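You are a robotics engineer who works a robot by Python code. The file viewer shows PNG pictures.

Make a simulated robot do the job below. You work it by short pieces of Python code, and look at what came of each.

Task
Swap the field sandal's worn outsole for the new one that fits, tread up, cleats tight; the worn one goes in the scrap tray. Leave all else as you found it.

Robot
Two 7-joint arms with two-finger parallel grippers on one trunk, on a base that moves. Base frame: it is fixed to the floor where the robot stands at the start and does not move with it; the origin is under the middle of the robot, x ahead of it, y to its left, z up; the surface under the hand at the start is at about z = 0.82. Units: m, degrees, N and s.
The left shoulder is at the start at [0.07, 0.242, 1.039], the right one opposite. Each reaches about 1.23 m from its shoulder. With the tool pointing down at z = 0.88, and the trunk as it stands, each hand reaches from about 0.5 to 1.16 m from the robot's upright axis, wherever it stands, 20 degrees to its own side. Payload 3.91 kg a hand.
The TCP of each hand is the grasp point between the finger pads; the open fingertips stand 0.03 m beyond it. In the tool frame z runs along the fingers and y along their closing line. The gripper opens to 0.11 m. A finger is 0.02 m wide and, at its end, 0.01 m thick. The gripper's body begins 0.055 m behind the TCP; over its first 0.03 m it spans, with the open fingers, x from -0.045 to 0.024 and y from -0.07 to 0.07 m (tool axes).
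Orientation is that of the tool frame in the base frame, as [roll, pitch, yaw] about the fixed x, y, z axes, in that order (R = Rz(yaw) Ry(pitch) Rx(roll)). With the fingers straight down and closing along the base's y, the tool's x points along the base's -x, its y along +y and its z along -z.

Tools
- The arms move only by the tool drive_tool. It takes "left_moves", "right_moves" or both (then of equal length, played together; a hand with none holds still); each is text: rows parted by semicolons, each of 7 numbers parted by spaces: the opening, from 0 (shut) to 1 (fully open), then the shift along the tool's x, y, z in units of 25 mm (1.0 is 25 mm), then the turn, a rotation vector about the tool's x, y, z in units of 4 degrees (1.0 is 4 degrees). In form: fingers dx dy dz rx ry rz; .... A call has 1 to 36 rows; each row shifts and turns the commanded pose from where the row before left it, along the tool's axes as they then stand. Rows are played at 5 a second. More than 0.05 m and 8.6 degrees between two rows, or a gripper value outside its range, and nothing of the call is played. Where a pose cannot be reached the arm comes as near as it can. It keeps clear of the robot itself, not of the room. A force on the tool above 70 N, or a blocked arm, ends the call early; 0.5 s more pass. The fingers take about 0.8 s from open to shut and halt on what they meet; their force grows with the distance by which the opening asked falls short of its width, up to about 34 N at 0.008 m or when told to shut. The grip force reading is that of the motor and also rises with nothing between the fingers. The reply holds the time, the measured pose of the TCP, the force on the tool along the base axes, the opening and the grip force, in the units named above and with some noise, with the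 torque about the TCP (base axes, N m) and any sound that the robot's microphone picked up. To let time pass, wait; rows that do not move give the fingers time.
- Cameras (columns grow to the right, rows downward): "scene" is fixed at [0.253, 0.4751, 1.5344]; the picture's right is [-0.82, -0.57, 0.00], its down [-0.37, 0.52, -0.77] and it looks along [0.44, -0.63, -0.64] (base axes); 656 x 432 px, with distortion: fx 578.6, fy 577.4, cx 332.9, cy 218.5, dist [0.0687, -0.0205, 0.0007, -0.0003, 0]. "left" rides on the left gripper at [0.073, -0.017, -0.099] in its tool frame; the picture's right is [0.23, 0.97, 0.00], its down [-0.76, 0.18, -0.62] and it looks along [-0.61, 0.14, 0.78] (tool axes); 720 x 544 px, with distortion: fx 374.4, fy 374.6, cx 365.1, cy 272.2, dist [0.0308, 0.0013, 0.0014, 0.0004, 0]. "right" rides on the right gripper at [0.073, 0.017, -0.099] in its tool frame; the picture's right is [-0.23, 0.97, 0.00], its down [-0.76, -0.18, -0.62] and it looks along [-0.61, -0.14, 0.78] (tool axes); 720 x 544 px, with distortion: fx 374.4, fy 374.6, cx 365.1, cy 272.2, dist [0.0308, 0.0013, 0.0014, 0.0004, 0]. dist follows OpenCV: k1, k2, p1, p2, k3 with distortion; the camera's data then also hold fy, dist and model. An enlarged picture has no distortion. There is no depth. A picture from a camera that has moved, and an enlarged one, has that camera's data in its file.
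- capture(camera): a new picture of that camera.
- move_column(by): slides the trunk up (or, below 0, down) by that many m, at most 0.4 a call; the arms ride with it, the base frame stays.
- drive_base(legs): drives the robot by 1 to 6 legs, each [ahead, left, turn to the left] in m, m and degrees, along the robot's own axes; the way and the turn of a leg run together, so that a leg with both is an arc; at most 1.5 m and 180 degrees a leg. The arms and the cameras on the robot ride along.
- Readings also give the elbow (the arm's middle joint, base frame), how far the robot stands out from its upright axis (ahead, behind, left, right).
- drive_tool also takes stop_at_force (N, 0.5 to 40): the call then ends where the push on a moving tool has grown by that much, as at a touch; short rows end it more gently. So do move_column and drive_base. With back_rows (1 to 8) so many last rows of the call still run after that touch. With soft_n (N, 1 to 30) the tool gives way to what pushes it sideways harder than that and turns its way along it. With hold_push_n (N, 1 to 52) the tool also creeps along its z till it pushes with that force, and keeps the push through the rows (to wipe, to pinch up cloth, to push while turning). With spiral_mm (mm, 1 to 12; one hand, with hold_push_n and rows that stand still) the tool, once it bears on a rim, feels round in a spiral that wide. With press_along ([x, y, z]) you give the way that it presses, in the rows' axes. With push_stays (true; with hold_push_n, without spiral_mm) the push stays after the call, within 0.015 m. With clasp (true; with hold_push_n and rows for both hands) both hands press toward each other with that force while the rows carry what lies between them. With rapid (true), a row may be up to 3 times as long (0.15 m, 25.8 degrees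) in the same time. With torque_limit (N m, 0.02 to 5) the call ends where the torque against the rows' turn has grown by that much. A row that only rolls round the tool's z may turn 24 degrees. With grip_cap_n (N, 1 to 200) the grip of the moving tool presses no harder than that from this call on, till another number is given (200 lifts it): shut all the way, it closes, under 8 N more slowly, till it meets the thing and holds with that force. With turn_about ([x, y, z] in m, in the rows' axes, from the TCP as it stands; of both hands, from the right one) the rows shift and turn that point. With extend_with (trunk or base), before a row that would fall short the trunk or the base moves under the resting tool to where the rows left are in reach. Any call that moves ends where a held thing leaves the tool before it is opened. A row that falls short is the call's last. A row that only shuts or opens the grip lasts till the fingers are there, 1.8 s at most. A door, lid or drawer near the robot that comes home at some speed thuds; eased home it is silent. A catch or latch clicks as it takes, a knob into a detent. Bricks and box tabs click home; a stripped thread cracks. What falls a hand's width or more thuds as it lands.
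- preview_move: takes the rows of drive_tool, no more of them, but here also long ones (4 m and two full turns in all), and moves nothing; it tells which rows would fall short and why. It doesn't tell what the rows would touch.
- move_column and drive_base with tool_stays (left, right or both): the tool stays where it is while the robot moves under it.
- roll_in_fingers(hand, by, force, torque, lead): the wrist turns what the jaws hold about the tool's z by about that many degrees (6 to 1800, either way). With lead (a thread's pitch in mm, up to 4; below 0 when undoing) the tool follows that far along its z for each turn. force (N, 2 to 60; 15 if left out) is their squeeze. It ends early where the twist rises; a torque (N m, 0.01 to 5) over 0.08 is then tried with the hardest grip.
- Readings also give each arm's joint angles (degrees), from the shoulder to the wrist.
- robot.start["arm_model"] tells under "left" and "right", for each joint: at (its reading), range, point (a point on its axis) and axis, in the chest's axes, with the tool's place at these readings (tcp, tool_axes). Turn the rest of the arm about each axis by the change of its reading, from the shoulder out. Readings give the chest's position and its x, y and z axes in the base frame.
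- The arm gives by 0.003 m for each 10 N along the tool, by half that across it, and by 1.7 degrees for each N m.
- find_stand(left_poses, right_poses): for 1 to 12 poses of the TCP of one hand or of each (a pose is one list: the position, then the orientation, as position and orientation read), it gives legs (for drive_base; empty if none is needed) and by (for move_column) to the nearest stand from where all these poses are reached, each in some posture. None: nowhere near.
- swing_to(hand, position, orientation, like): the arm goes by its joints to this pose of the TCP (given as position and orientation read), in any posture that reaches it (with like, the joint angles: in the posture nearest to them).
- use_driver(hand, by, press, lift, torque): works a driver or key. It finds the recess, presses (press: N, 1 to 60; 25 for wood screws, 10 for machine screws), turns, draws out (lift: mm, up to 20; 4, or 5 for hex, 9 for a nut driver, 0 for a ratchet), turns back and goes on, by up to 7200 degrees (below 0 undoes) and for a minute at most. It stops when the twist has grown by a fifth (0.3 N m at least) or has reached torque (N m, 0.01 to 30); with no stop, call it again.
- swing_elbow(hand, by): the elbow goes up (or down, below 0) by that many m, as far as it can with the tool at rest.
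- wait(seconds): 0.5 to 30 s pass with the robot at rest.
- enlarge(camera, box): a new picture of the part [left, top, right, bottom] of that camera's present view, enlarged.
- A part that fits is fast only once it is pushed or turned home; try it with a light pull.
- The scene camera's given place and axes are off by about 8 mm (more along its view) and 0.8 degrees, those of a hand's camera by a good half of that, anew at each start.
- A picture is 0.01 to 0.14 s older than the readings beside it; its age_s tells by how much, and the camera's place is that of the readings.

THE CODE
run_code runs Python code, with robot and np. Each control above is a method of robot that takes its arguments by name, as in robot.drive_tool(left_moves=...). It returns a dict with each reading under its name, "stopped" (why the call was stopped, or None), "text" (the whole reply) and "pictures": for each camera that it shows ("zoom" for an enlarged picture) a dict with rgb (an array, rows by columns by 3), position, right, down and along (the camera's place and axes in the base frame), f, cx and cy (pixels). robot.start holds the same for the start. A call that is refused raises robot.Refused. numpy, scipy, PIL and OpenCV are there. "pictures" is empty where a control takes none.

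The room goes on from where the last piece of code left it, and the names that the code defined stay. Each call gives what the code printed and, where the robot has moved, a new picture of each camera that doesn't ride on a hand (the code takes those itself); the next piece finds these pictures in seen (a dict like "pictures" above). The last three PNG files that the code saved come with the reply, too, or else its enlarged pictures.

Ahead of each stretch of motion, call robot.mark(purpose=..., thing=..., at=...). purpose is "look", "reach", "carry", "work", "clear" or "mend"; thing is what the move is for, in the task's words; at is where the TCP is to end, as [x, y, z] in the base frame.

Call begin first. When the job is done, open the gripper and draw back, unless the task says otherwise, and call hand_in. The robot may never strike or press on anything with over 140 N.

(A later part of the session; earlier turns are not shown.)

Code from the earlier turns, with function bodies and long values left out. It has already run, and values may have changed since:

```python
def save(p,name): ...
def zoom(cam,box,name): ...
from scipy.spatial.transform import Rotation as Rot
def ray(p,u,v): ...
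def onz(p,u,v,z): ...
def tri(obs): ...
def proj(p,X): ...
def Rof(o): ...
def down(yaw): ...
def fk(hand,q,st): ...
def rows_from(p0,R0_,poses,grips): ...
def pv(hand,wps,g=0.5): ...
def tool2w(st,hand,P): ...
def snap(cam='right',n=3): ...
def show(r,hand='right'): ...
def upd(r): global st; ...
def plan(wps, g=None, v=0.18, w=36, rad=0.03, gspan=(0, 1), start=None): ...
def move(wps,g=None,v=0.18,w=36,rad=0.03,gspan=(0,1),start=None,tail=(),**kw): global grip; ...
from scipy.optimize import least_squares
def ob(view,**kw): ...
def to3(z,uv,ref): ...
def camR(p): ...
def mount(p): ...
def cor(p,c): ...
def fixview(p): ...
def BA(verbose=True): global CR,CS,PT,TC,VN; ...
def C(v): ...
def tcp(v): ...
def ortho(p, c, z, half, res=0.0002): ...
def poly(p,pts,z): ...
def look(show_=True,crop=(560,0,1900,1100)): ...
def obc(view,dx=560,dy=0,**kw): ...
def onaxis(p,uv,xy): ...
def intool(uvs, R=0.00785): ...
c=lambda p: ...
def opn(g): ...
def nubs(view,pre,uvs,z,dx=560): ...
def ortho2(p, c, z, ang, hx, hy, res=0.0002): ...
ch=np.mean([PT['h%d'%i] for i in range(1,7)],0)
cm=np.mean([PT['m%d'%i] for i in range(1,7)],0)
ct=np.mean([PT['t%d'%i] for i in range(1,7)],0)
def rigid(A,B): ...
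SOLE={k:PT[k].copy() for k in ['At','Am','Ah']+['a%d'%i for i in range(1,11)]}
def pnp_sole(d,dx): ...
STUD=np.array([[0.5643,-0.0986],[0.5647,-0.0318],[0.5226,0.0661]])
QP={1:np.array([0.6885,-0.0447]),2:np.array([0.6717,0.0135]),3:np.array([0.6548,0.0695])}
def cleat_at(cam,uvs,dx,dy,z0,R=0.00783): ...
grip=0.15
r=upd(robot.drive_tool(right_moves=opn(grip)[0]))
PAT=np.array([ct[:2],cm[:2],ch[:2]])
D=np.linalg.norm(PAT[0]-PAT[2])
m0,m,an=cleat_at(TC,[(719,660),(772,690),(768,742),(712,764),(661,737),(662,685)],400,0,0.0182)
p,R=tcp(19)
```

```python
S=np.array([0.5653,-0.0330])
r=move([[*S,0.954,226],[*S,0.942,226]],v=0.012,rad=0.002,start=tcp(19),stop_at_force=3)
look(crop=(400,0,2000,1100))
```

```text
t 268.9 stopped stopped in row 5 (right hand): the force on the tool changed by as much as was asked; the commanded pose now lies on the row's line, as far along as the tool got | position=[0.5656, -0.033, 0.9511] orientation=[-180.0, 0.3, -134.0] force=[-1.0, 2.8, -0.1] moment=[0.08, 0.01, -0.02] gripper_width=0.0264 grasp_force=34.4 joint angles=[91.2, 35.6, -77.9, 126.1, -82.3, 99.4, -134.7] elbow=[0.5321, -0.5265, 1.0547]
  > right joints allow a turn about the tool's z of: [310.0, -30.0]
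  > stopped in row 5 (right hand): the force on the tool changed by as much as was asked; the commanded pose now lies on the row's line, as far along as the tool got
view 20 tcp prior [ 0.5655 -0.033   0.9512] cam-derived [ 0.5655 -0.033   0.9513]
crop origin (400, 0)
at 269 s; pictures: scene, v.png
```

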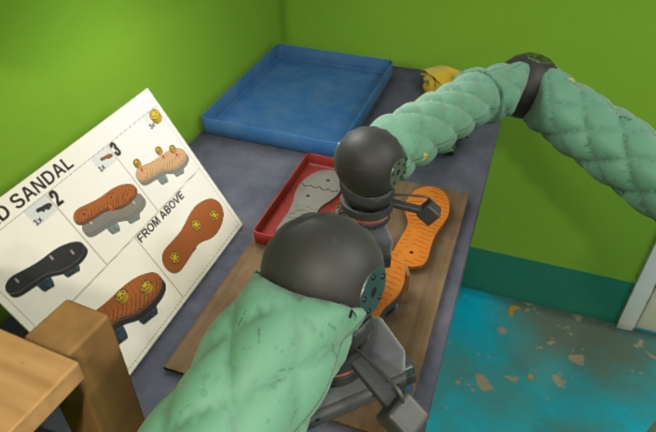

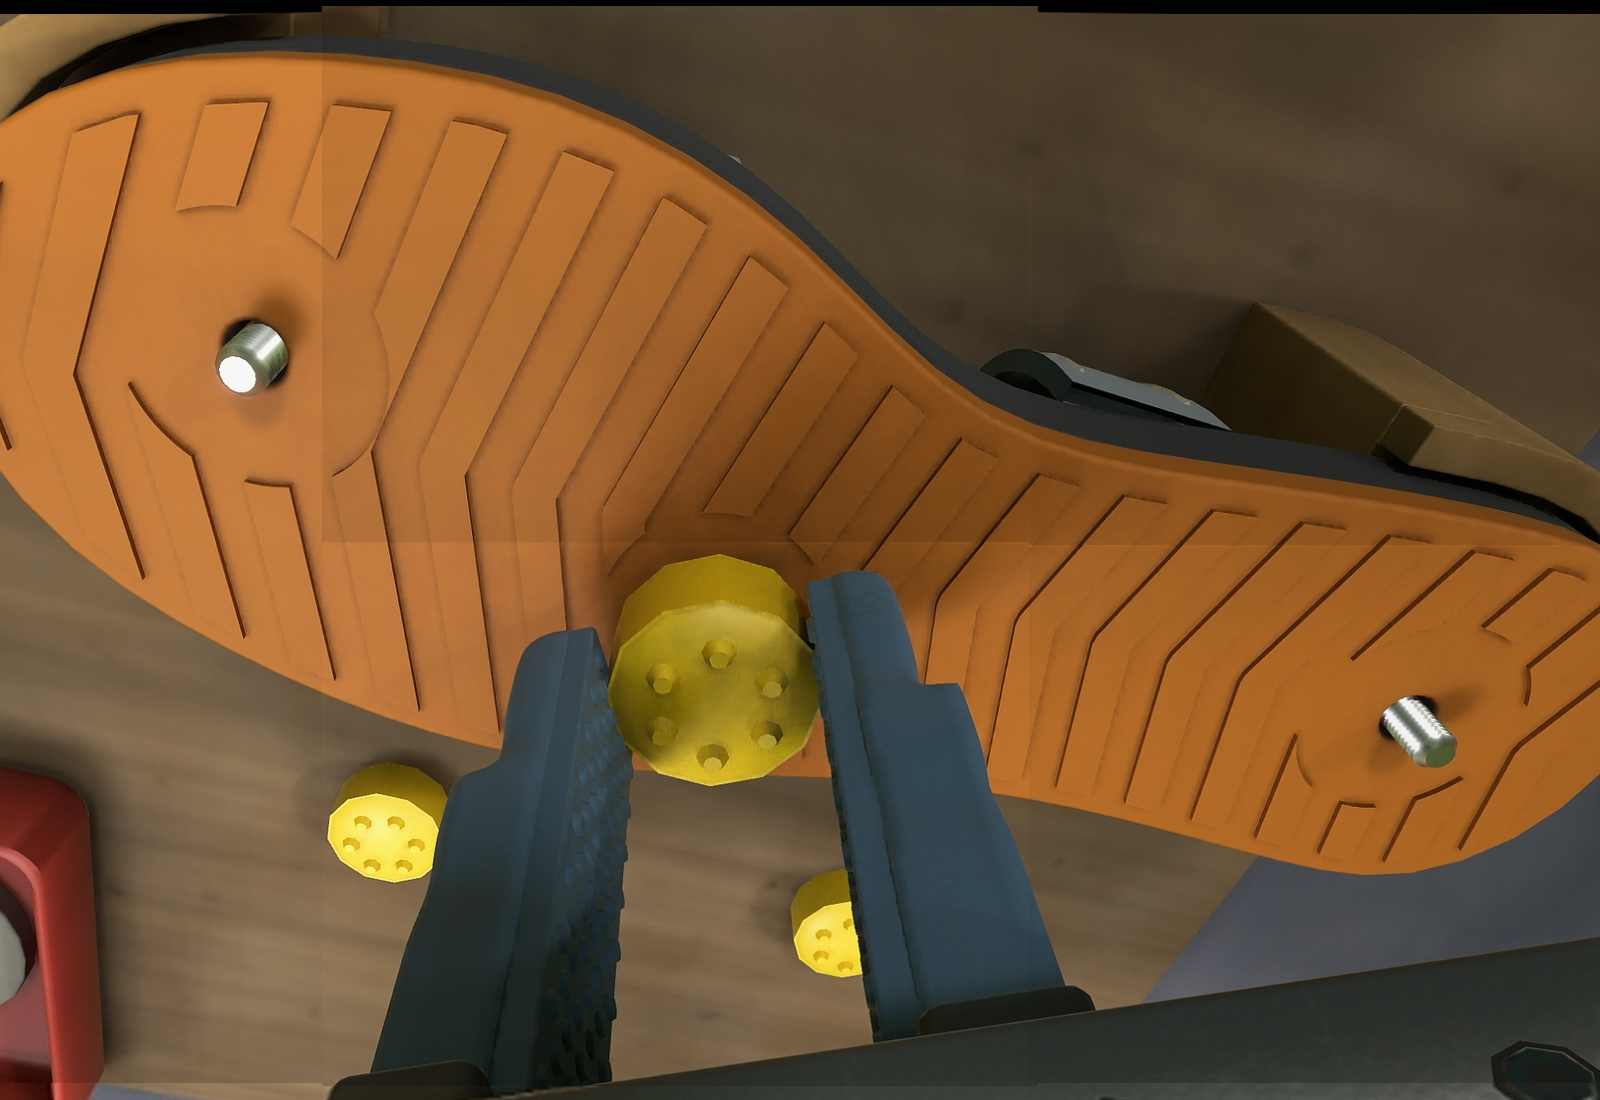

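```python
for z in (0.916,0.917,0.918):
    a=onz(C(20),637,374,z);b=onz(C(20),1840,754,z); f,_=rigid(PAT[[0,2]],[a,b]); print(z,a,b,np.linalg.norm(a-b),D,f(PAT[1]))
p,R=tcp(20); print(p,p+R.apply(m+[0,0,0.0157]))
```

```text
turn 0.25843863147719276 res [0.0008 0.0008]
0.916 [ 0.5654 -0.0996  0.916 ] [0.5226 0.0663 0.916 ] 0.17126458581828785 0.1696879834377225 [ 0.5656 -0.032 ]
turn 0.2584386314772233 res [0.0001 0.0001]
0.917 [ 0.5649 -0.0994  0.917 ] [0.5225 0.0652 0.917 ] 0.1699850448884876 0.1696879834377225 [ 0.5653 -0.0325]
turn 0.2584386314772143 res [0.0005 0.0005]
0.918 [ 0.5644 -0.0993  0.918 ] [0.5223 0.0641 0.918 ] 0.16870550395868733 0.1696879834377225 [ 0.5649 -0.0329]
[ 0.5655 -0.033   0.9512] [ 0.5659 -0.0328  0.9162]
at 269 s; pictures: none, as the robot has not moved
```

```python
S=np.array([0.5651,-0.0324])
r=move([[*S,0.9508,R],[*S,0.943,R]],v=0.01,rad=0.001,start=(p,R),stop_at_force=5)
```

```text
t 270.8 stopped stopped in row 7 (right hand): the force on the tool changed by as much as was asked; the commanded pose now lies on the row's line, as far along as the tool got | position=[0.5662, -0.033, 0.9456] orientation=[-179.9, 0.2, -134.0] force=[-1.4, -1.5, 1.4] moment=[-0.06, 0.04, 0.0] gripper_width=0.0264 grasp_force=34.0 joint angles=[90.9, 35.4, -78.2, 126.1, -82.8, 99.4, -134.6] elbow=[0.5328, -0.5274, 1.0533]
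  > right joints allow a turn about the tool's z of: [310.0, -30.0]
  > stopped in row 7 (right hand): the force on the tool changed by as much as was asked; the commanded pose now lies on the row's line, as far along as the tool got
at 271 s; pictures: scene
```

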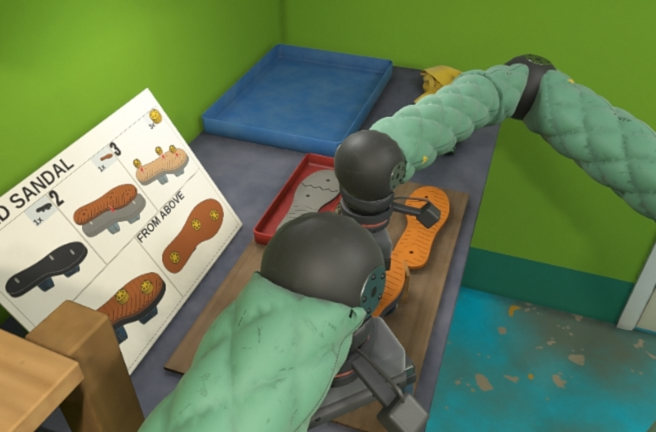

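```python
robot.mark(purpose='work',thing='middle cleat',at=[*S,0.942])
r=upd(robot.roll_in_fingers(hand='right',by=1300,force=15,torque=0.25,lead=1.2))
look(crop=(400,0,2000,1100))
```

```text
t 321.1 stopped the twist at the wrist rose to the torque asked for | position=[0.5634, -0.0323, 0.942] orientation=[-179.8, 0.6, 106.3] force=[-0.5, 0.9, -0.2] moment=[-0.04, 0.02, 0.01] gripper_width=0.0417 grasp_force=0.1 joint angles=[80.3, 32.6, -67.2, 126.2, -86.7, 109.5, -13.8] elbow=[0.5423, -0.5059, 0.9708]
  > fingers rolled: 1077.0
  > strokes: 9
  > stopped: the twist at the wrist rose to the torque asked for
view 21 tcp prior [ 0.5642 -0.0324  0.9418] cam-derived [ 0.565  -0.0324  0.9415]
crop origin (400, 0)
at 321 s; pictures: scene, v.png
```

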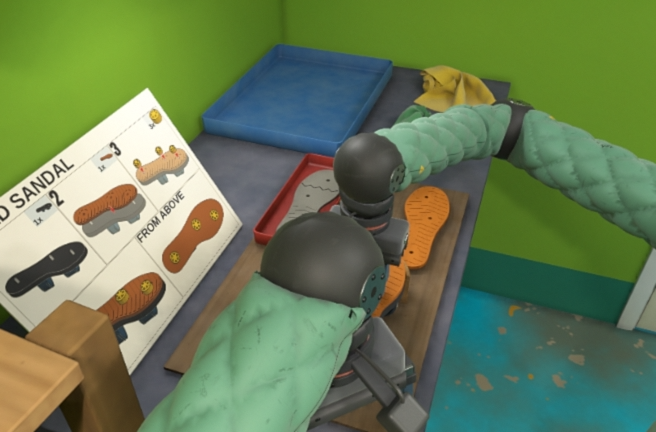

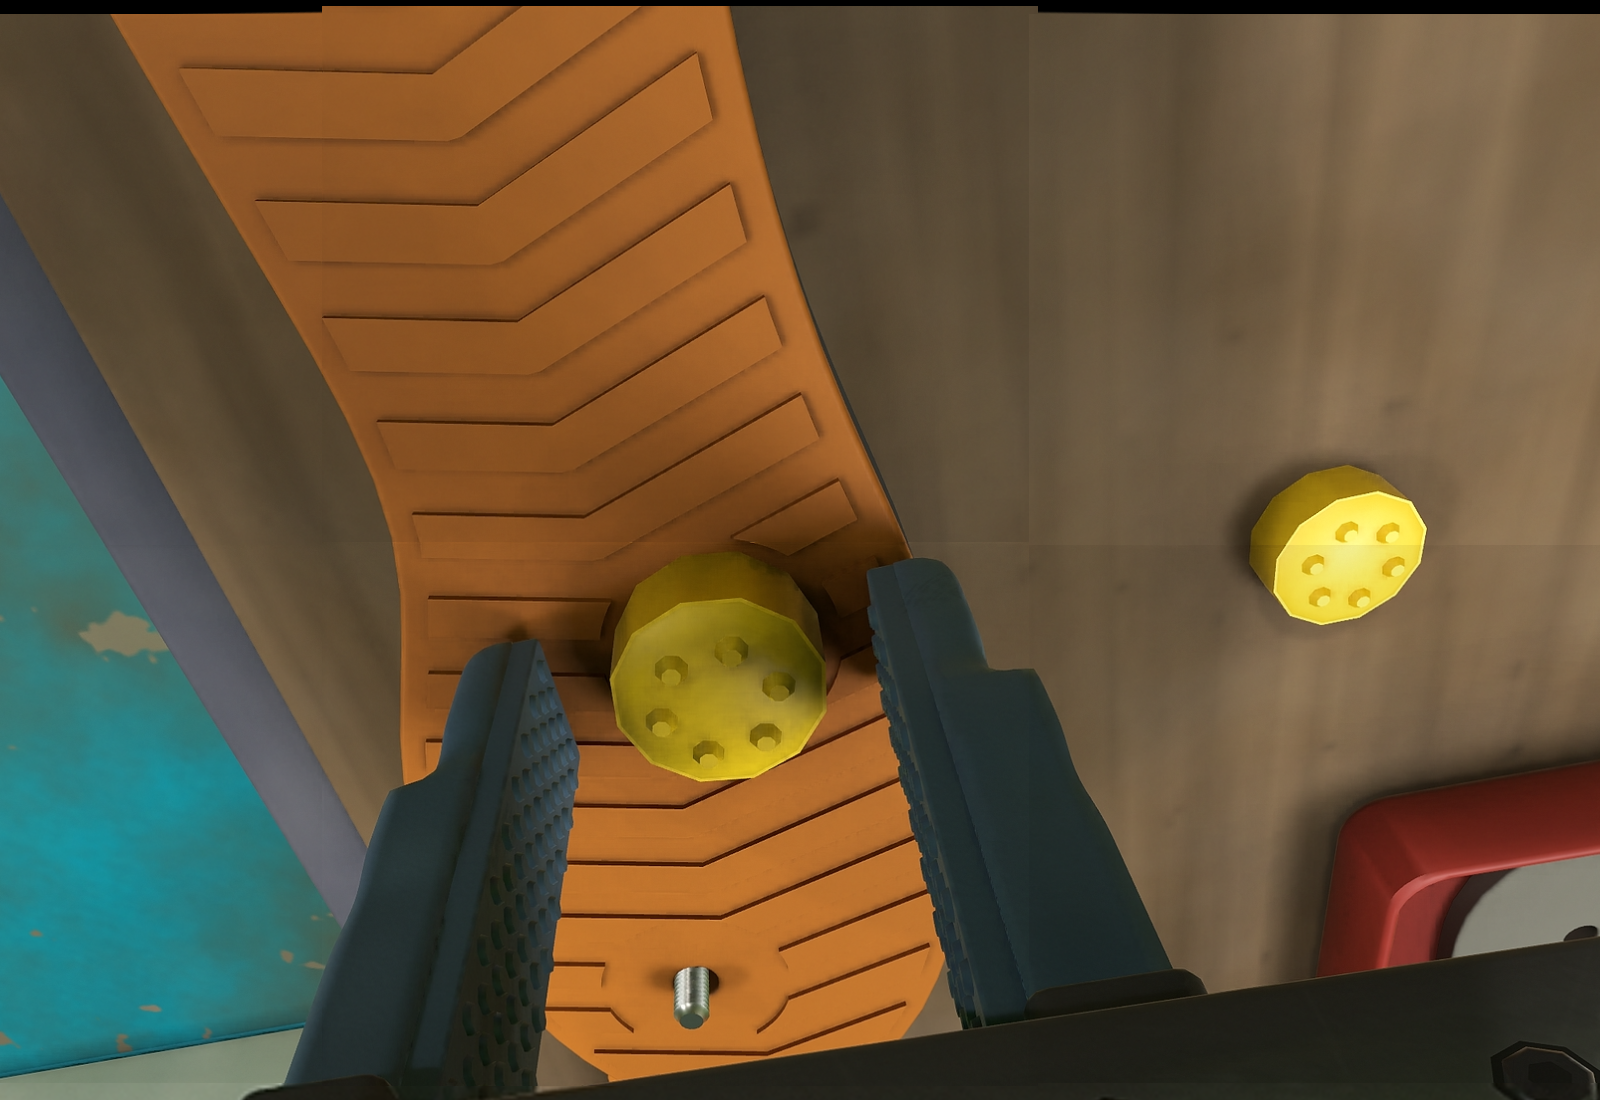

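```python
m0,m,an=cleat_at(C(21),[(732,657),(779,693),(766,743),(707,761),(661,729),(671,676)],400,0,0.9238)
print(tcp(21)[0], onz(C(21),1092,1021,0.9172))
a=onz(C(21),1092,1021,0.9172)
for z in (0.923,0.924,0.925):
    q=np.mean([onz(C(21),u+400,v,z) for u,v in [(732,657),(779,693),(766,743),(707,761),(661,729),(671,676)]],0); print(z,np.linalg.norm((q-a)[:2]),np.linalg.norm(PAT[0]-PAT[1]))
z=zoom('right',[310,170,430,260],'z1.png')
```

```text
at given height [ 0.5645 -0.0314  0.9238] by size [ 0.5645 -0.0319  0.923 ] angle 23.12035645062718
[ 0.5642 -0.0324  0.9418] [ 0.5647 -0.0974  0.9172]
0.923 0.06545356992796791 0.0668076386960993
0.924 0.06611995282076938 0.0668076386960993
0.925 0.06678639498802483 0.0668076386960993
at 321 s; pictures: z1.png
```

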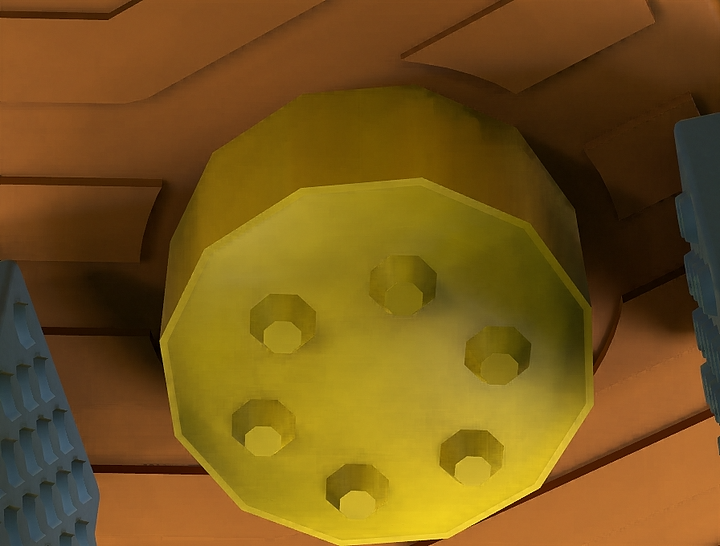

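```python
robot.mark(purpose='work',thing='middle cleat',at=[0.5645,-0.0315,0.9418])
move([[0.5645,-0.0315,0.9418,98.1]],g=0.3,v=0.02,w=25,start=tcp(21))
grip=0.0; r=upd(robot.drive_tool(right_moves=opn(0)[0]))
r=upd(robot.drive_tool(right_moves='; '.join(['0 0 0 0 0 0 0.3']*25),torque_limit=0.35))
look(crop=(400,300,1800,1100))
```

```text
t 322.3 stopped None | position=[0.5661, -0.0305, 0.9419] orientation=[179.8, 0.0, 98.2] force=[0.2, -0.8, 0.2] moment=[-0.01, 0.01, 0.02] gripper_width=0.033 grasp_force=0.1 joint angles=[86.2, 34.6, -74.1, 126.2, -85.0, 102.8, -6.5] elbow=[0.535, -0.5224, 1.0193]
  > right joints allow a turn about the tool's z of: [180.0, -160.0]
t 322.8 stopped None | position=[0.5656, -0.0329, 0.9431] orientation=[179.9, 0.0, 98.2] force=[-2.1, -2.0, 0.8] moment=[-0.05, -0.02, -0.02] gripper_width=0.0262 grasp_force=34.1 joint angles=[86.2, 34.6, -74.0, 126.3, -84.8, 102.9, -6.4] elbow=[0.535, -0.5224, 1.0193]
  > right joints allow a turn about the tool's z of: [180.0, -160.0]
t 326.2 stopped stopped in row 8 (right hand): the torque grew by the amount asked; the commanded pose is now the measured one | position=[0.566, -0.0326, 0.943] orientation=[179.9, 0.3, 90.4] force=[-1.5, -1.6, 2.1] moment=[0.0, -0.05, 0.02] gripper_width=0.0262 grasp_force=33.9 joint angles=[89.5, 35.1, -77.5, 126.1, -83.5, 100.2, 1.1] elbow=[0.5333, -0.525, 1.0455]
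  > right joints allow a turn about the tool's z of: [170.0, -170.0]
  > stopped in row 8 (right hand): the torque grew by the amount asked; the commanded pose is now the measured one
view 22 tcp prior [ 0.5651 -0.0322  0.943 ] cam-derived [ 0.5642 -0.0317  0.943 ]
crop origin (400, 300)
at 326 s; pictures: scene, v.png
```

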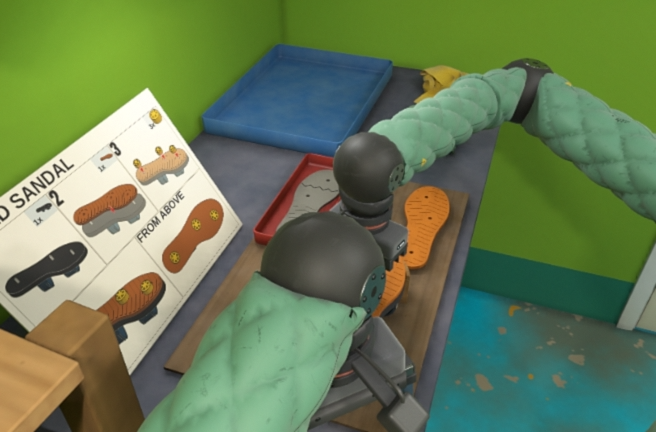

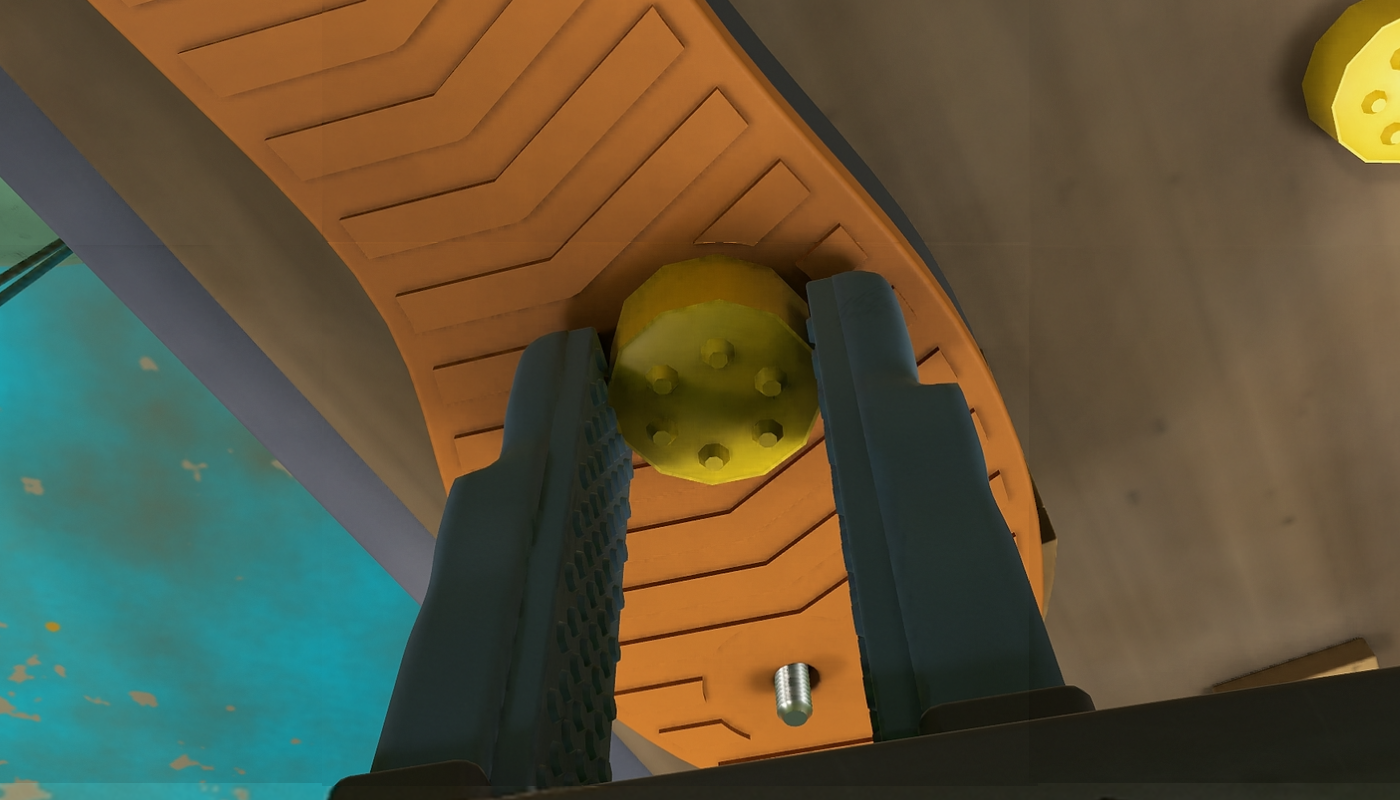

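```python
cleat_at(C(22),[(716,360),(770,389),(768,439),(714,463),(662,437),(662,386)],400,300,0.9238); print(onz(C(22),1196,1018,0.9172))
robot.mark(purpose='clear',thing='middle cleat',at=[0.5655,-0.0323,0.943])
grip=0.38; r=upd(robot.drive_tool(right_moves=opn(grip)[0]))
robot.mark(purpose='reach',thing='heel cleat',at=[*QP[3],0.864])
move([[0.5655,-0.0323,0.982,96],[*QP[3],0.965,150],[*QP[3],0.885,167.4]],v=0.15,w=40,rad=0.03,start=(np.array([0.5655,-0.0323,0.943]),Rof(r['right_orientation'])))
look(crop=(500,300,1700,1100))
```

```text
at given height [ 0.5649 -0.0323  0.9238] by size [ 0.5647 -0.0335  0.9219] angle 16.56246100950919
[ 0.5648 -0.0987  0.9172]
t 326.7 stopped None | position=[0.5654, -0.0326, 0.9427] orientation=[-180.0, 0.4, 90.4] force=[-0.3, -0.4, -0.7] moment=[-0.02, 0.03, -0.05] gripper_width=0.0422 grasp_force=0.0 joint angles=[89.5, 35.2, -77.5, 126.2, -83.5, 100.2, 1.1] elbow=[0.5333, -0.525, 1.0455]
  > right joints allow a turn about the tool's z of: [170.0, -170.0]
t 329.8 stopped None | position=[0.6559, 0.0702, 0.8852] orientation=[179.8, -0.1, 167.6] force=[0.7, 0.1, 0.6] moment=[-0.02, 0.03, 0.01] gripper_width=0.0422 grasp_force=0.1 joint angles=[87.8, 23.6, -82.7, 110.3, -90.1, 96.4, -81.1] elbow=[0.5785, -0.4239, 1.0224]
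  > right joints allow a turn about the tool's z of: [250.0, -90.0]
view 23 tcp prior [0.6558 0.0703 0.8851] cam-derived [0.6558 0.0705 0.8849]
crop origin (500, 300)
at 330 s; pictures: scene, v.png
```

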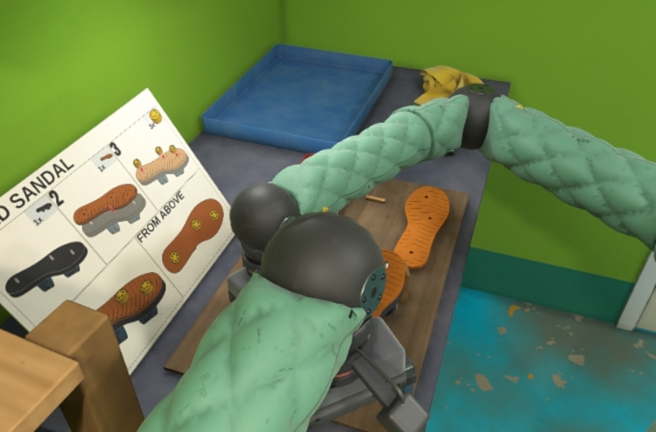

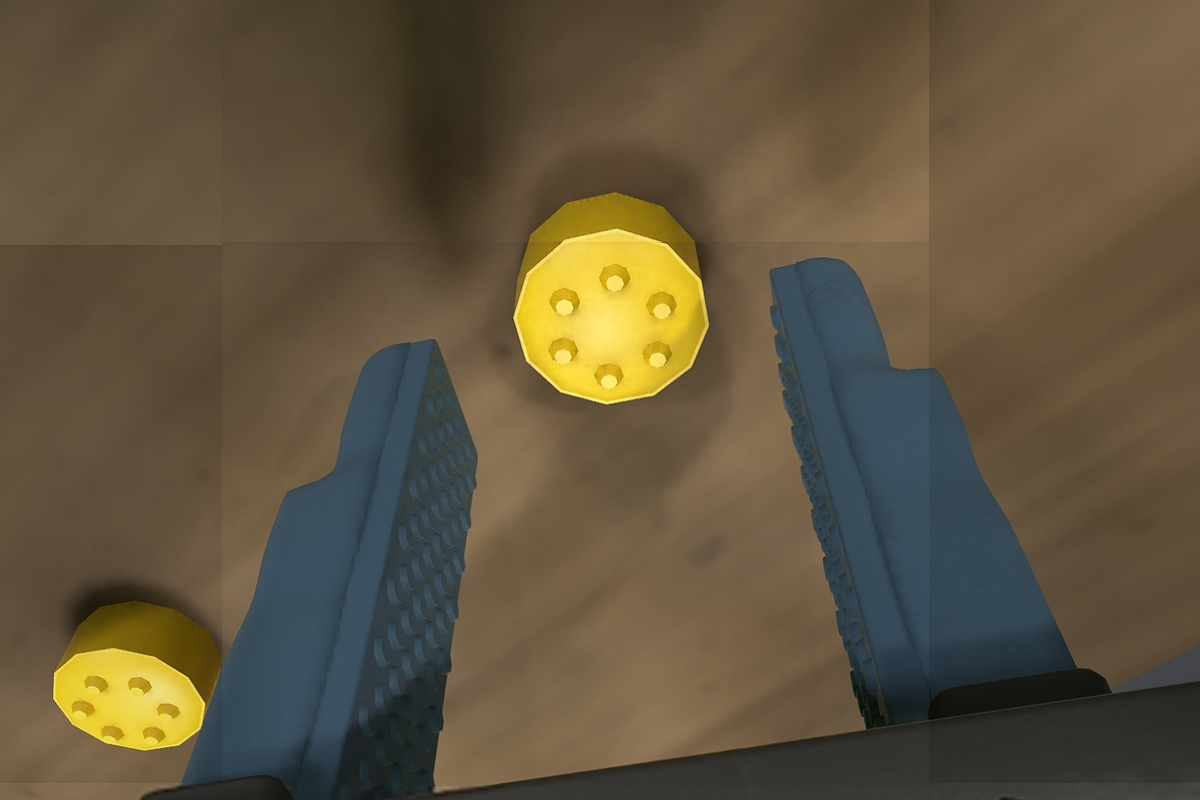

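```python
m0,m,a=cleat_at(C(23),[(614,283),(662,312),(658,360),(609,382),(563,357),(564,307)],500,300,0.8457)
assert np.linalg.norm(m0[:2]-QP[3])<0.003
move([[*m0[:2],0.877,167.4],[*m0[:2],0.8648,167.4]],g=0.33,v=0.06,rad=0.005,start=tcp(23))
grip=0.15; r=upd(robot.drive_tool(right_moves=opn(grip)[0]))
assert 0.025<r['right_gripper_width']<0.028
S=np.array([0.5224,0.0655])
robot.mark(purpose='carry',thing='heel cleat',at=[*S,0.946])
move([[*m0[:2],0.975,182],[*S,0.98,211],[*S,0.957,211]],v=0.15,rad=0.03,start=(np.array([*m0[:2],0.8645]),Rof(r['right_orientation'])))
look(crop=(100,0,1700,1100))
```

```text
at given height [0.6558 0.0701 0.8457] by size [0.6562 0.0699 0.8448] angle -27.71226741105301
t 330.9 stopped None | position=[0.6533, 0.0704, 0.8645] orientation=[179.9, -0.2, 167.1] force=[0.4, -1.4, 0.0] moment=[0.01, 0.0, 0.02] gripper_width=0.036 grasp_force=0.0 joint angles=[86.7, 23.7, -83.7, 110.5, -91.4, 95.5, -80.5] elbow=[0.5779, -0.4235, 1.0117]
  > right joints allow a turn about the tool's z of: [250.0, -90.0]
t 331.5 stopped None | position=[0.6532, 0.0706, 0.8641] orientation=[179.8, 0.1, 167.1] force=[0.1, -0.7, -0.2] moment=[-0.01, 0.01, -0.01] gripper_width=0.0261 grasp_force=34.3 joint angles=[86.6, 23.8, -83.7, 110.7, -91.8, 95.3, -80.5] elbow=[0.5808, -0.4268, 1.0115]
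  > right joints allow a turn about the tool's z of: [250.0, -90.0]
t 334.2 stopped None | position=[0.5194, 0.0657, 0.957] orientation=[-179.6, -0.4, -148.7] force=[-0.1, 0.3, -1.0] moment=[-0.01, -0.02, -0.02] gripper_width=0.0261 grasp_force=34.1 joint angles=[93.4, 23.7, -79.7, 124.8, -81.0, 98.1, -109.3] elbow=[0.5778, -0.4282, 1.0789]
  > right joints allow a turn about the tool's z of: [340.0, -60.0]
view 24 tcp prior [0.5196 0.0654 0.9571] cam-derived [0.5198 0.0651 0.9572]
crop origin (100, 0)
at 334 s; pictures: scene, v.png
```

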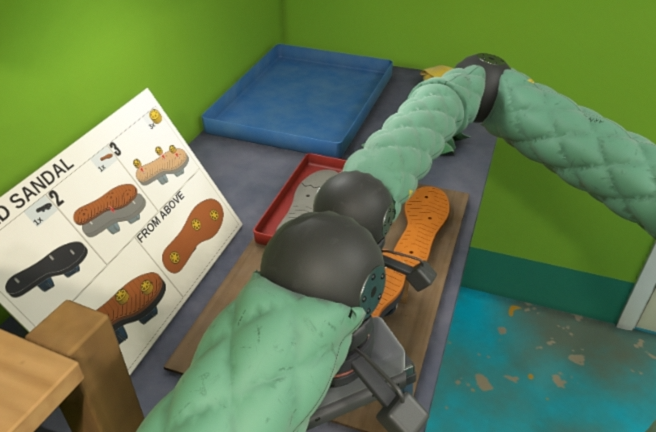

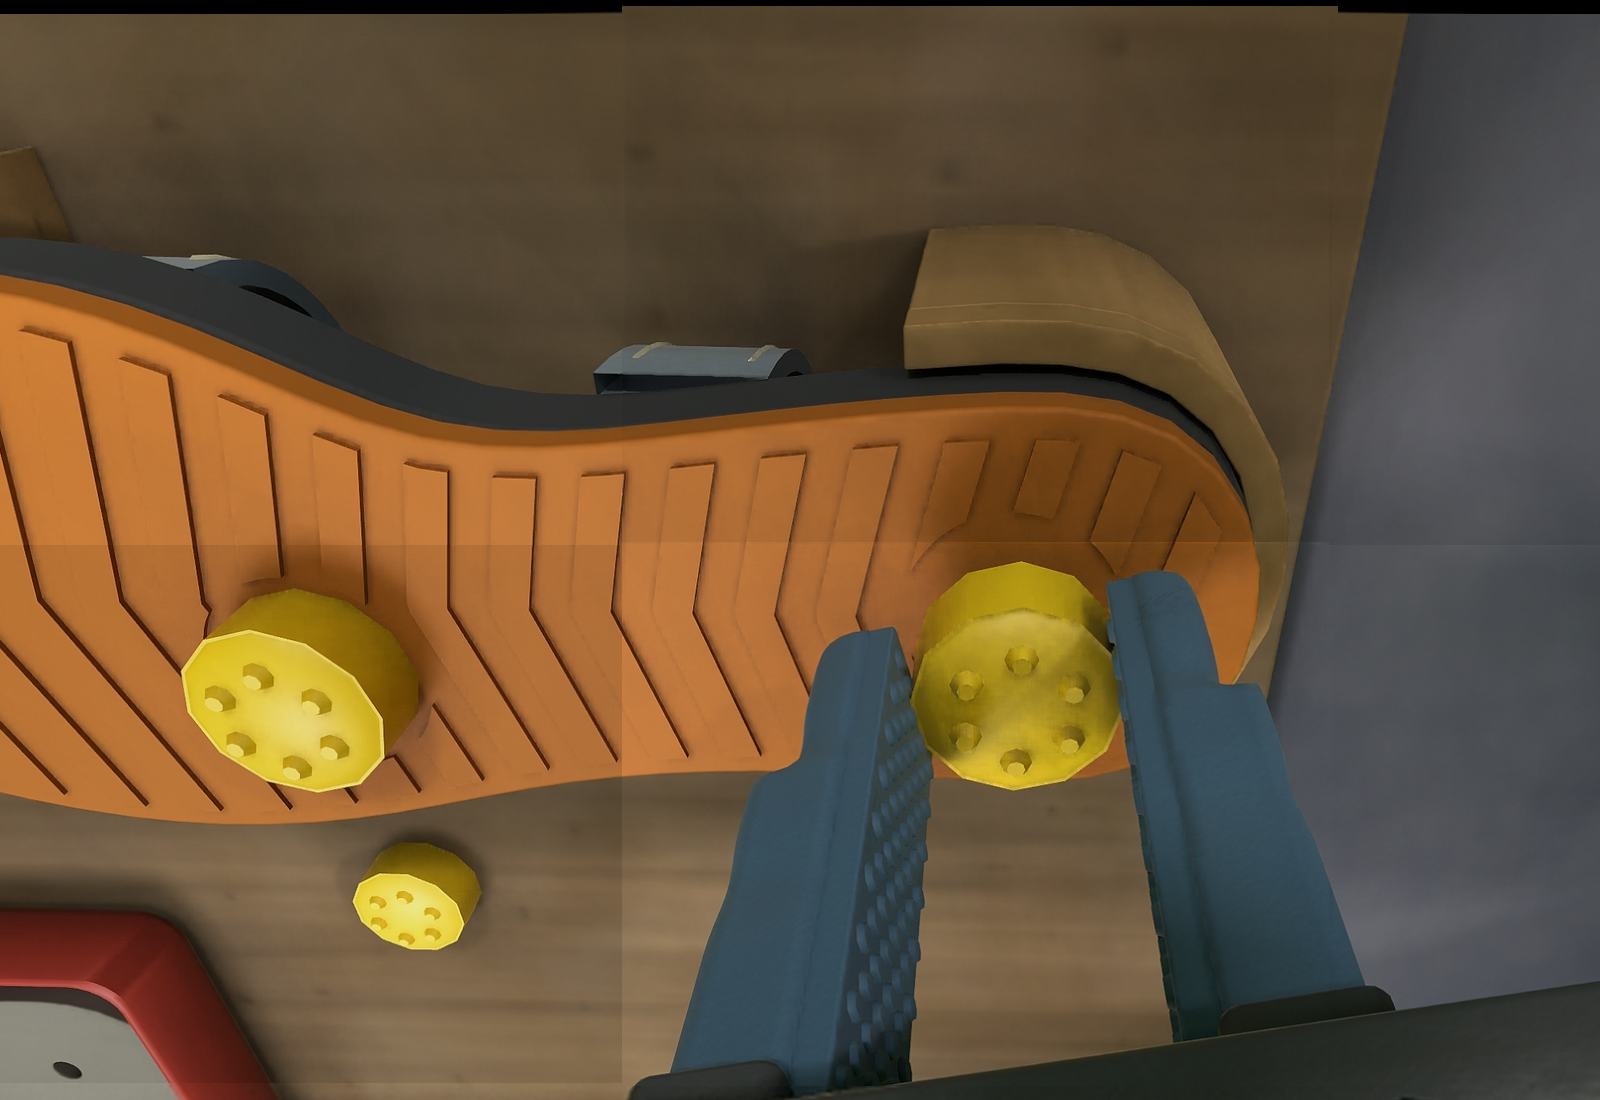

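```python
def sole_pose(cam,d,dx):
    ks=list(d); X=np.array([SOLE[k] for k in ks]); uv=np.array([d[k] for k in ks])+[dx,0]; o=SOLE['Am']
    T=lambda x,X:Rot.from_rotvec(x[3:]).apply(X-o)+x[:3]
    s=least_squares(lambda x:np.r_[(proj(cam,T(x,X))-uv).ravel(),x[3:5]/0.006],[0.565,-0.032,0.908,0,0,0],x_scale=1e-3); print('pose',np.degrees(s.x[3:]),'rms',s.fun.std())
    return T(s.x,np.array([SOLE[k] for k in ('At','Am','Ah')]))
H=sole_pose(C(24),dict(a6=(860,621),a7=(776,617),a8=(693,613),a9=(715,464),a10=(624,473),a4=(760,756),a5=(687,757)),100); print(H)
q0,q,_=cleat_at(C(24),[(254,681),(313,706),(331,753),(293,773),(236,749),(214,703)],100,0,0.9238); print(q0[:2]+PAT[2]-PAT[1])
m0,m,an=cleat_at(TC,[(1022,667),(1075,696),(1071,747),(1016,769),(964,743),(966,692)],100,0,0.0182)
p,R=tcp(24); print(p,p+R.apply(m+[0,0,0.0157]))
print(onz(C(24),1004,326,PT['ho'][2] if 'ho' in PT else 0.8945),PT.get('ho'))
```

```text
pose [0.1597 1.2041 0.0573] rms 1.7165955968135553
[[ 0.5618 -0.0984  0.9081]
 [ 0.5629 -0.0317  0.9081]
 [ 0.5215  0.0659  0.9085]]
at given height [ 0.5641 -0.031   0.9238] by size [ 0.5635 -0.0307  0.9245] angle 16.0358057233078
[0.5218 0.0667]
at given height [-0.0004  0.0002  0.0182] by size [-0.0016  0.      0.0201] angle 15.232238720328624
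[0.5196 0.0654 0.9571] [0.5208 0.0659 0.9213]
[0.4922 0.0397 0.8917] [0.4932 0.0393 0.8917]
at 334 s; pictures: none, as the robot has not moved
```

```python
S=np.array([0.5210,0.0659])
r=move([[*S,0.954,211],[*S,0.942,211]],v=0.012,rad=0.002,start=tcp(24),stop_at_force=6)
```

```text
t 336.3 stopped stopped in row 8 (right hand): the force on the tool changed by as much as was asked; the commanded pose now lies on the row's line, as far along as the tool got | position=[0.5215, 0.0656, 0.9464] orientation=[179.9, 0.3, -149.2] force=[-1.5, -3.3, 1.7] moment=[-0.02, 0.01, -0.02] gripper_width=0.0261 grasp_force=34.0 joint angles=[92.6, 24.0, -80.2, 125.2, -82.5, 97.2, -108.9] elbow=[0.5778, -0.4295, 1.0711]
  > right joints allow a turn about the tool's z of: [340.0, -60.0]
  > stopped in row 8 (right hand): the force on the tool changed by as much as was asked; the commanded pose now lies on the row's line, as far along as the tool got
at 336 s; pictures: scene
```

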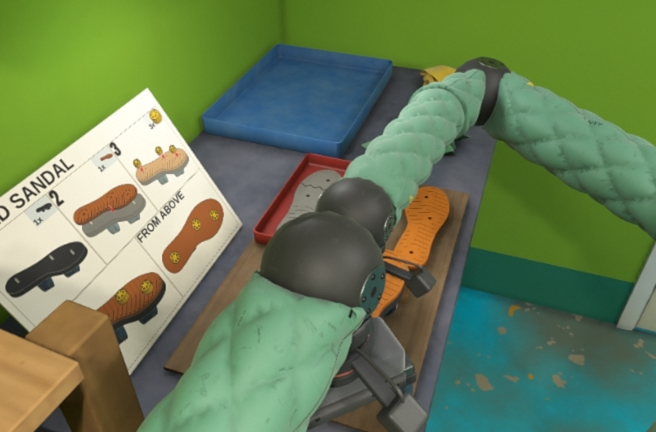

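```python
robot.mark(purpose='work',thing='heel cleat',at=[*S,0.9428])
r=upd(robot.roll_in_fingers(hand='right',by=1300,force=15,torque=0.35,lead=1.2))
look(crop=(300,0,1900,1100))
```

```text
t 399.4 stopped the twist at the wrist rose to the torque asked for | position=[0.5212, 0.0664, 0.9406] orientation=[179.8, 0.5, 127.0] force=[0.4, 0.2, -0.7] moment=[0.02, -0.01, 0.02] gripper_width=0.0411 grasp_force=0.0 joint angles=[108.3, 24.1, -96.2, 125.2, -76.4, 81.9, -27.8] elbow=[0.5551, -0.4264, 1.1956]
  > fingers rolled: 1101.0
  > strokes: 9
  > stopped: the twist at the wrist rose to the torque asked for
view 25 tcp prior [0.5217 0.0669 0.9396] cam-derived [0.5223 0.0673 0.9386]
crop origin (300, 0)
at 399 s; pictures: scene, v.png
```

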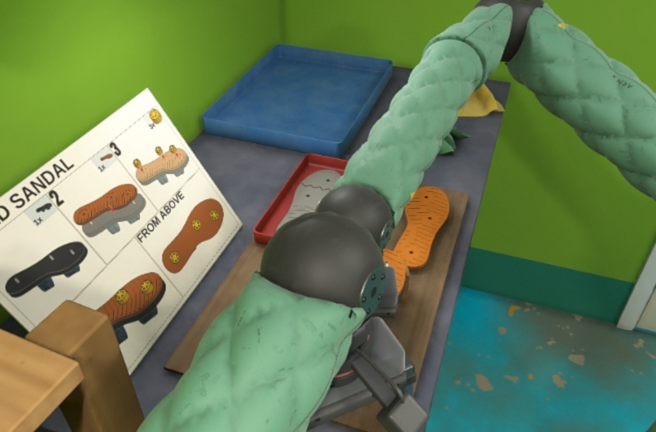

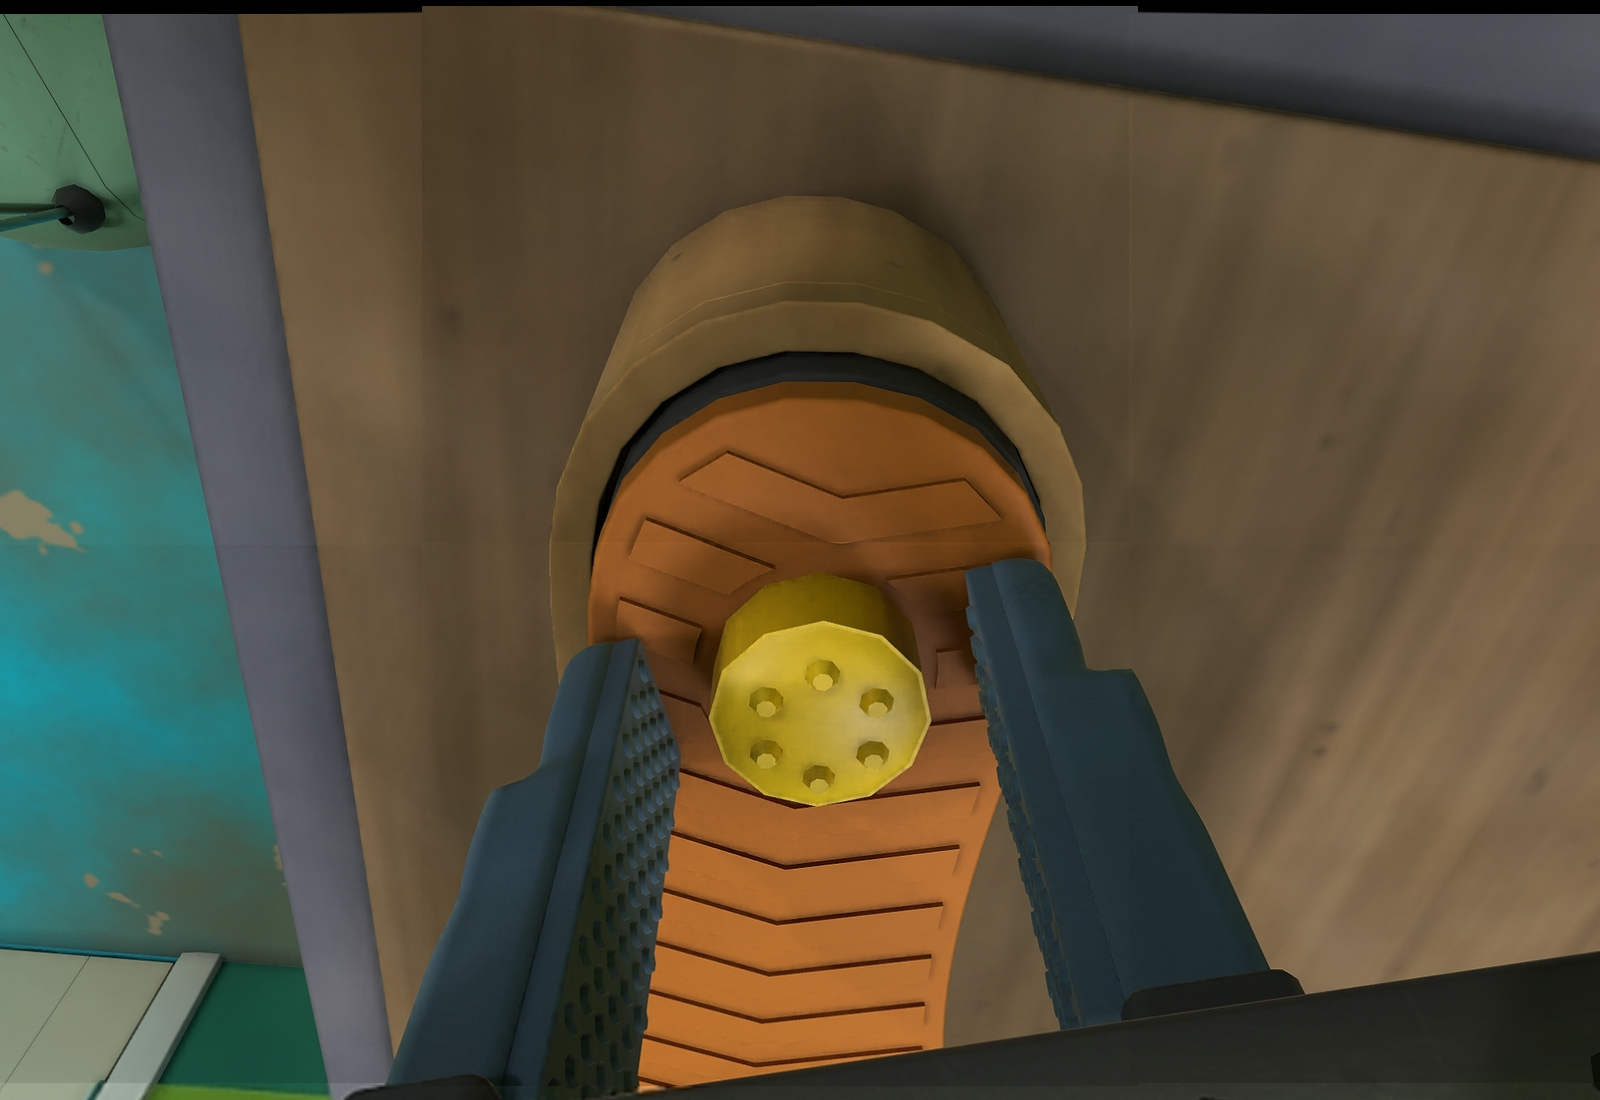

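```python
m0,m,an=cleat_at(C(25),[(823,682),(877,709),(873,761),(818,785),(766,760),(766,708)],300,0,0.9238)
assert abs(m[2]-0.9238)<0.002 and abs(an+5.4)<6
p,R=tcp(25); grip=0.38
robot.mark(purpose='reach',thing='toe cleat',at=[*QP[1],0.864])
move([[*p[:2],0.982,130],[*QP[1],0.965,162],[*QP[1],0.885,167.0]],v=0.15,w=40,rad=0.03,start=(p,R))
look(crop=(500,300,1700,1100))
```

```text
at given height [0.5227 0.0661 0.9238] by size [0.523  0.0655 0.9228] angle -7.0659053477551295
t 402.4 stopped None | position=[0.6881, -0.0443, 0.8844] orientation=[179.9, 0.0, 166.9] force=[-0.5, 0.4, -0.2] moment=[-0.02, 0.0, 0.0] gripper_width=0.0411 grasp_force=0.0 joint angles=[99.8, 35.0, -97.3, 112.5, -83.6, 85.2, -90.2] elbow=[0.5294, -0.5213, 1.1153]
  > right joints allow a turn about the tool's z of: [280.0, -80.0]
view 26 tcp prior [ 0.6882 -0.0441  0.8845] cam-derived [ 0.6883 -0.0439  0.8847]
crop origin (500, 300)
at 402 s; pictures: scene, v.png
```

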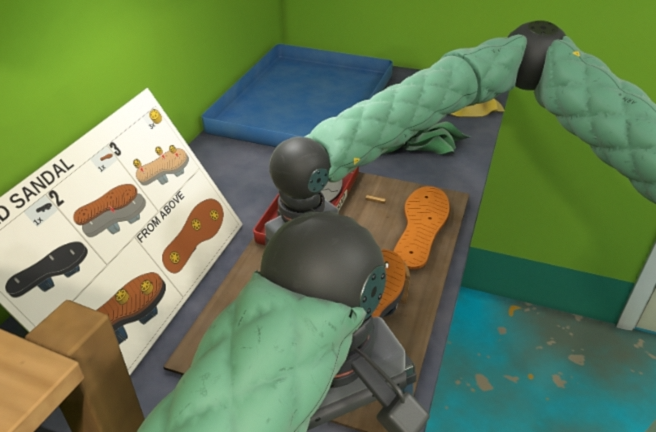

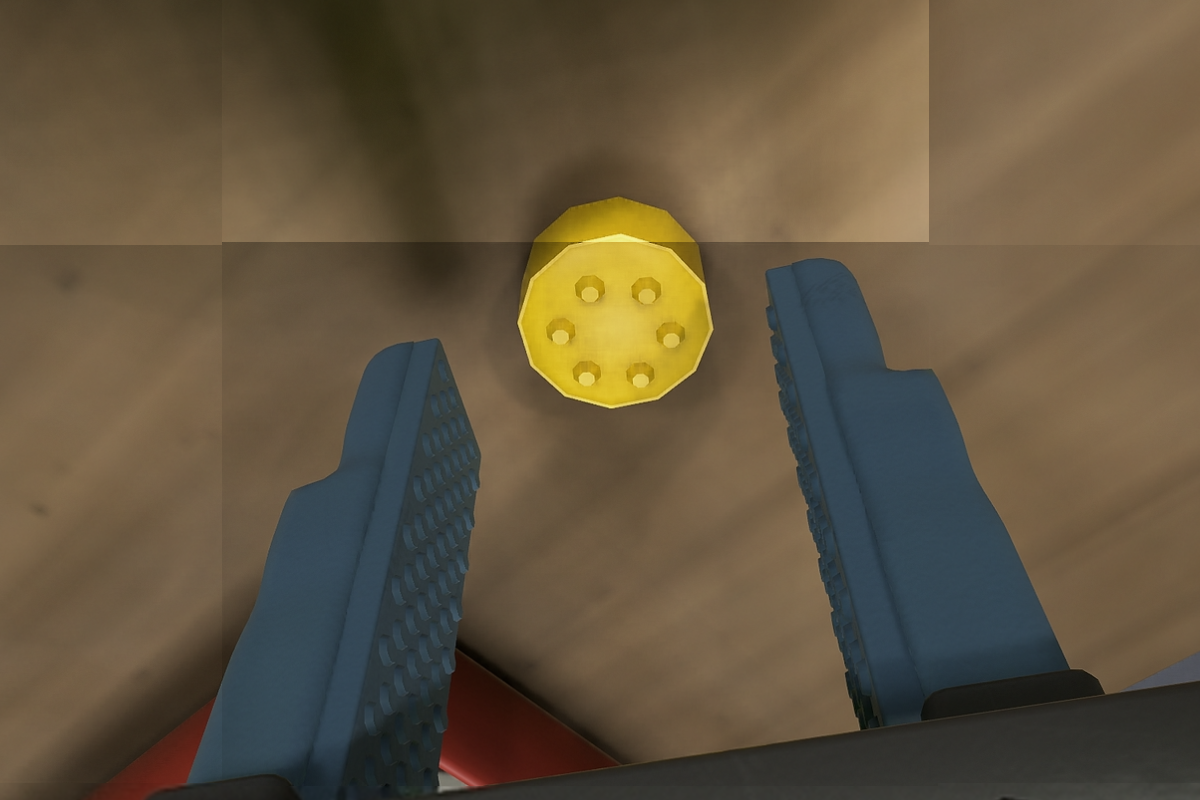

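```python
m0,m,a=cleat_at(C(26),[(590,294),(647,297),(671,341),(641,381),(586,380),(560,337)],500,300,0.8457)
assert np.linalg.norm(m0[:2]-QP[1])<0.003
move([[*m0[:2],0.877,167.0],[*m0[:2],0.8652,167.0]],g=0.33,v=0.06,rad=0.005,start=tcp(26))
grip=0.15; r=upd(robot.drive_tool(right_moves=opn(grip)[0]))
assert 0.025<r['right_gripper_width']<0.028
S=np.array([0.5647,-0.0985])
robot.mark(purpose='carry',thing='toe cleat',at=[*S,0.947])
move([[*m0[:2],0.975,180],[*S,0.98,205],[*S,0.958,205]],v=0.15,rad=0.03,start=(np.array([*m0[:2],0.865]),Rof(r['right_orientation'])))
look(crop=(500,0,2100,1100))
```

```text
at given height [ 0.6888 -0.044   0.8457] by size [ 0.6894 -0.0443  0.8445] angle 1.6211245280554964
t 403.8 stopped None | position=[0.6911, -0.0438, 0.8648] orientation=[-180.0, -0.2, 167.3] force=[0.2, 1.0, 0.1] moment=[0.03, 0.04, -0.03] gripper_width=0.035 grasp_force=0.0 joint angles=[98.5, 34.9, -97.9, 112.2, -85.0, 84.4, -90.8] elbow=[0.5285, -0.5247, 1.1065]
  > right joints allow a turn about the tool's z of: [260.0, -80.0]
t 404.8 stopped None | position=[0.6907, -0.0438, 0.8653] orientation=[-180.0, -0.2, 167.3] force=[-0.7, -0.8, 1.2] moment=[-0.01, 0.0, 0.0] gripper_width=0.0259 grasp_force=34.3 joint angles=[98.5, 34.9, -97.9, 112.2, -85.0, 84.5, -90.8] elbow=[0.5275, -0.5219, 1.1058]
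  > right joints allow a turn about the tool's z of: [260.0, -80.0]
t 407.4 stopped None | position=[0.5662, -0.0977, 0.9578] orientation=[-179.6, 0.3, -155.1] force=[-0.2, -0.1, 0.1] moment=[-0.01, 0.01, 0.01] gripper_width=0.0259 grasp_force=33.9 joint angles=[103.7, 44.1, -90.9, 128.7, -77.8, 90.7, -120.4] elbow=[0.4724, -0.591, 1.139]
  > right joints allow a turn about the tool's z of: [310.0, -50.0]
view 27 tcp prior [ 0.5662 -0.0983  0.9583] cam-derived [ 0.5662 -0.0989  0.9588]
crop origin (500, 0)
at 407 s; pictures: scene, v.png
```

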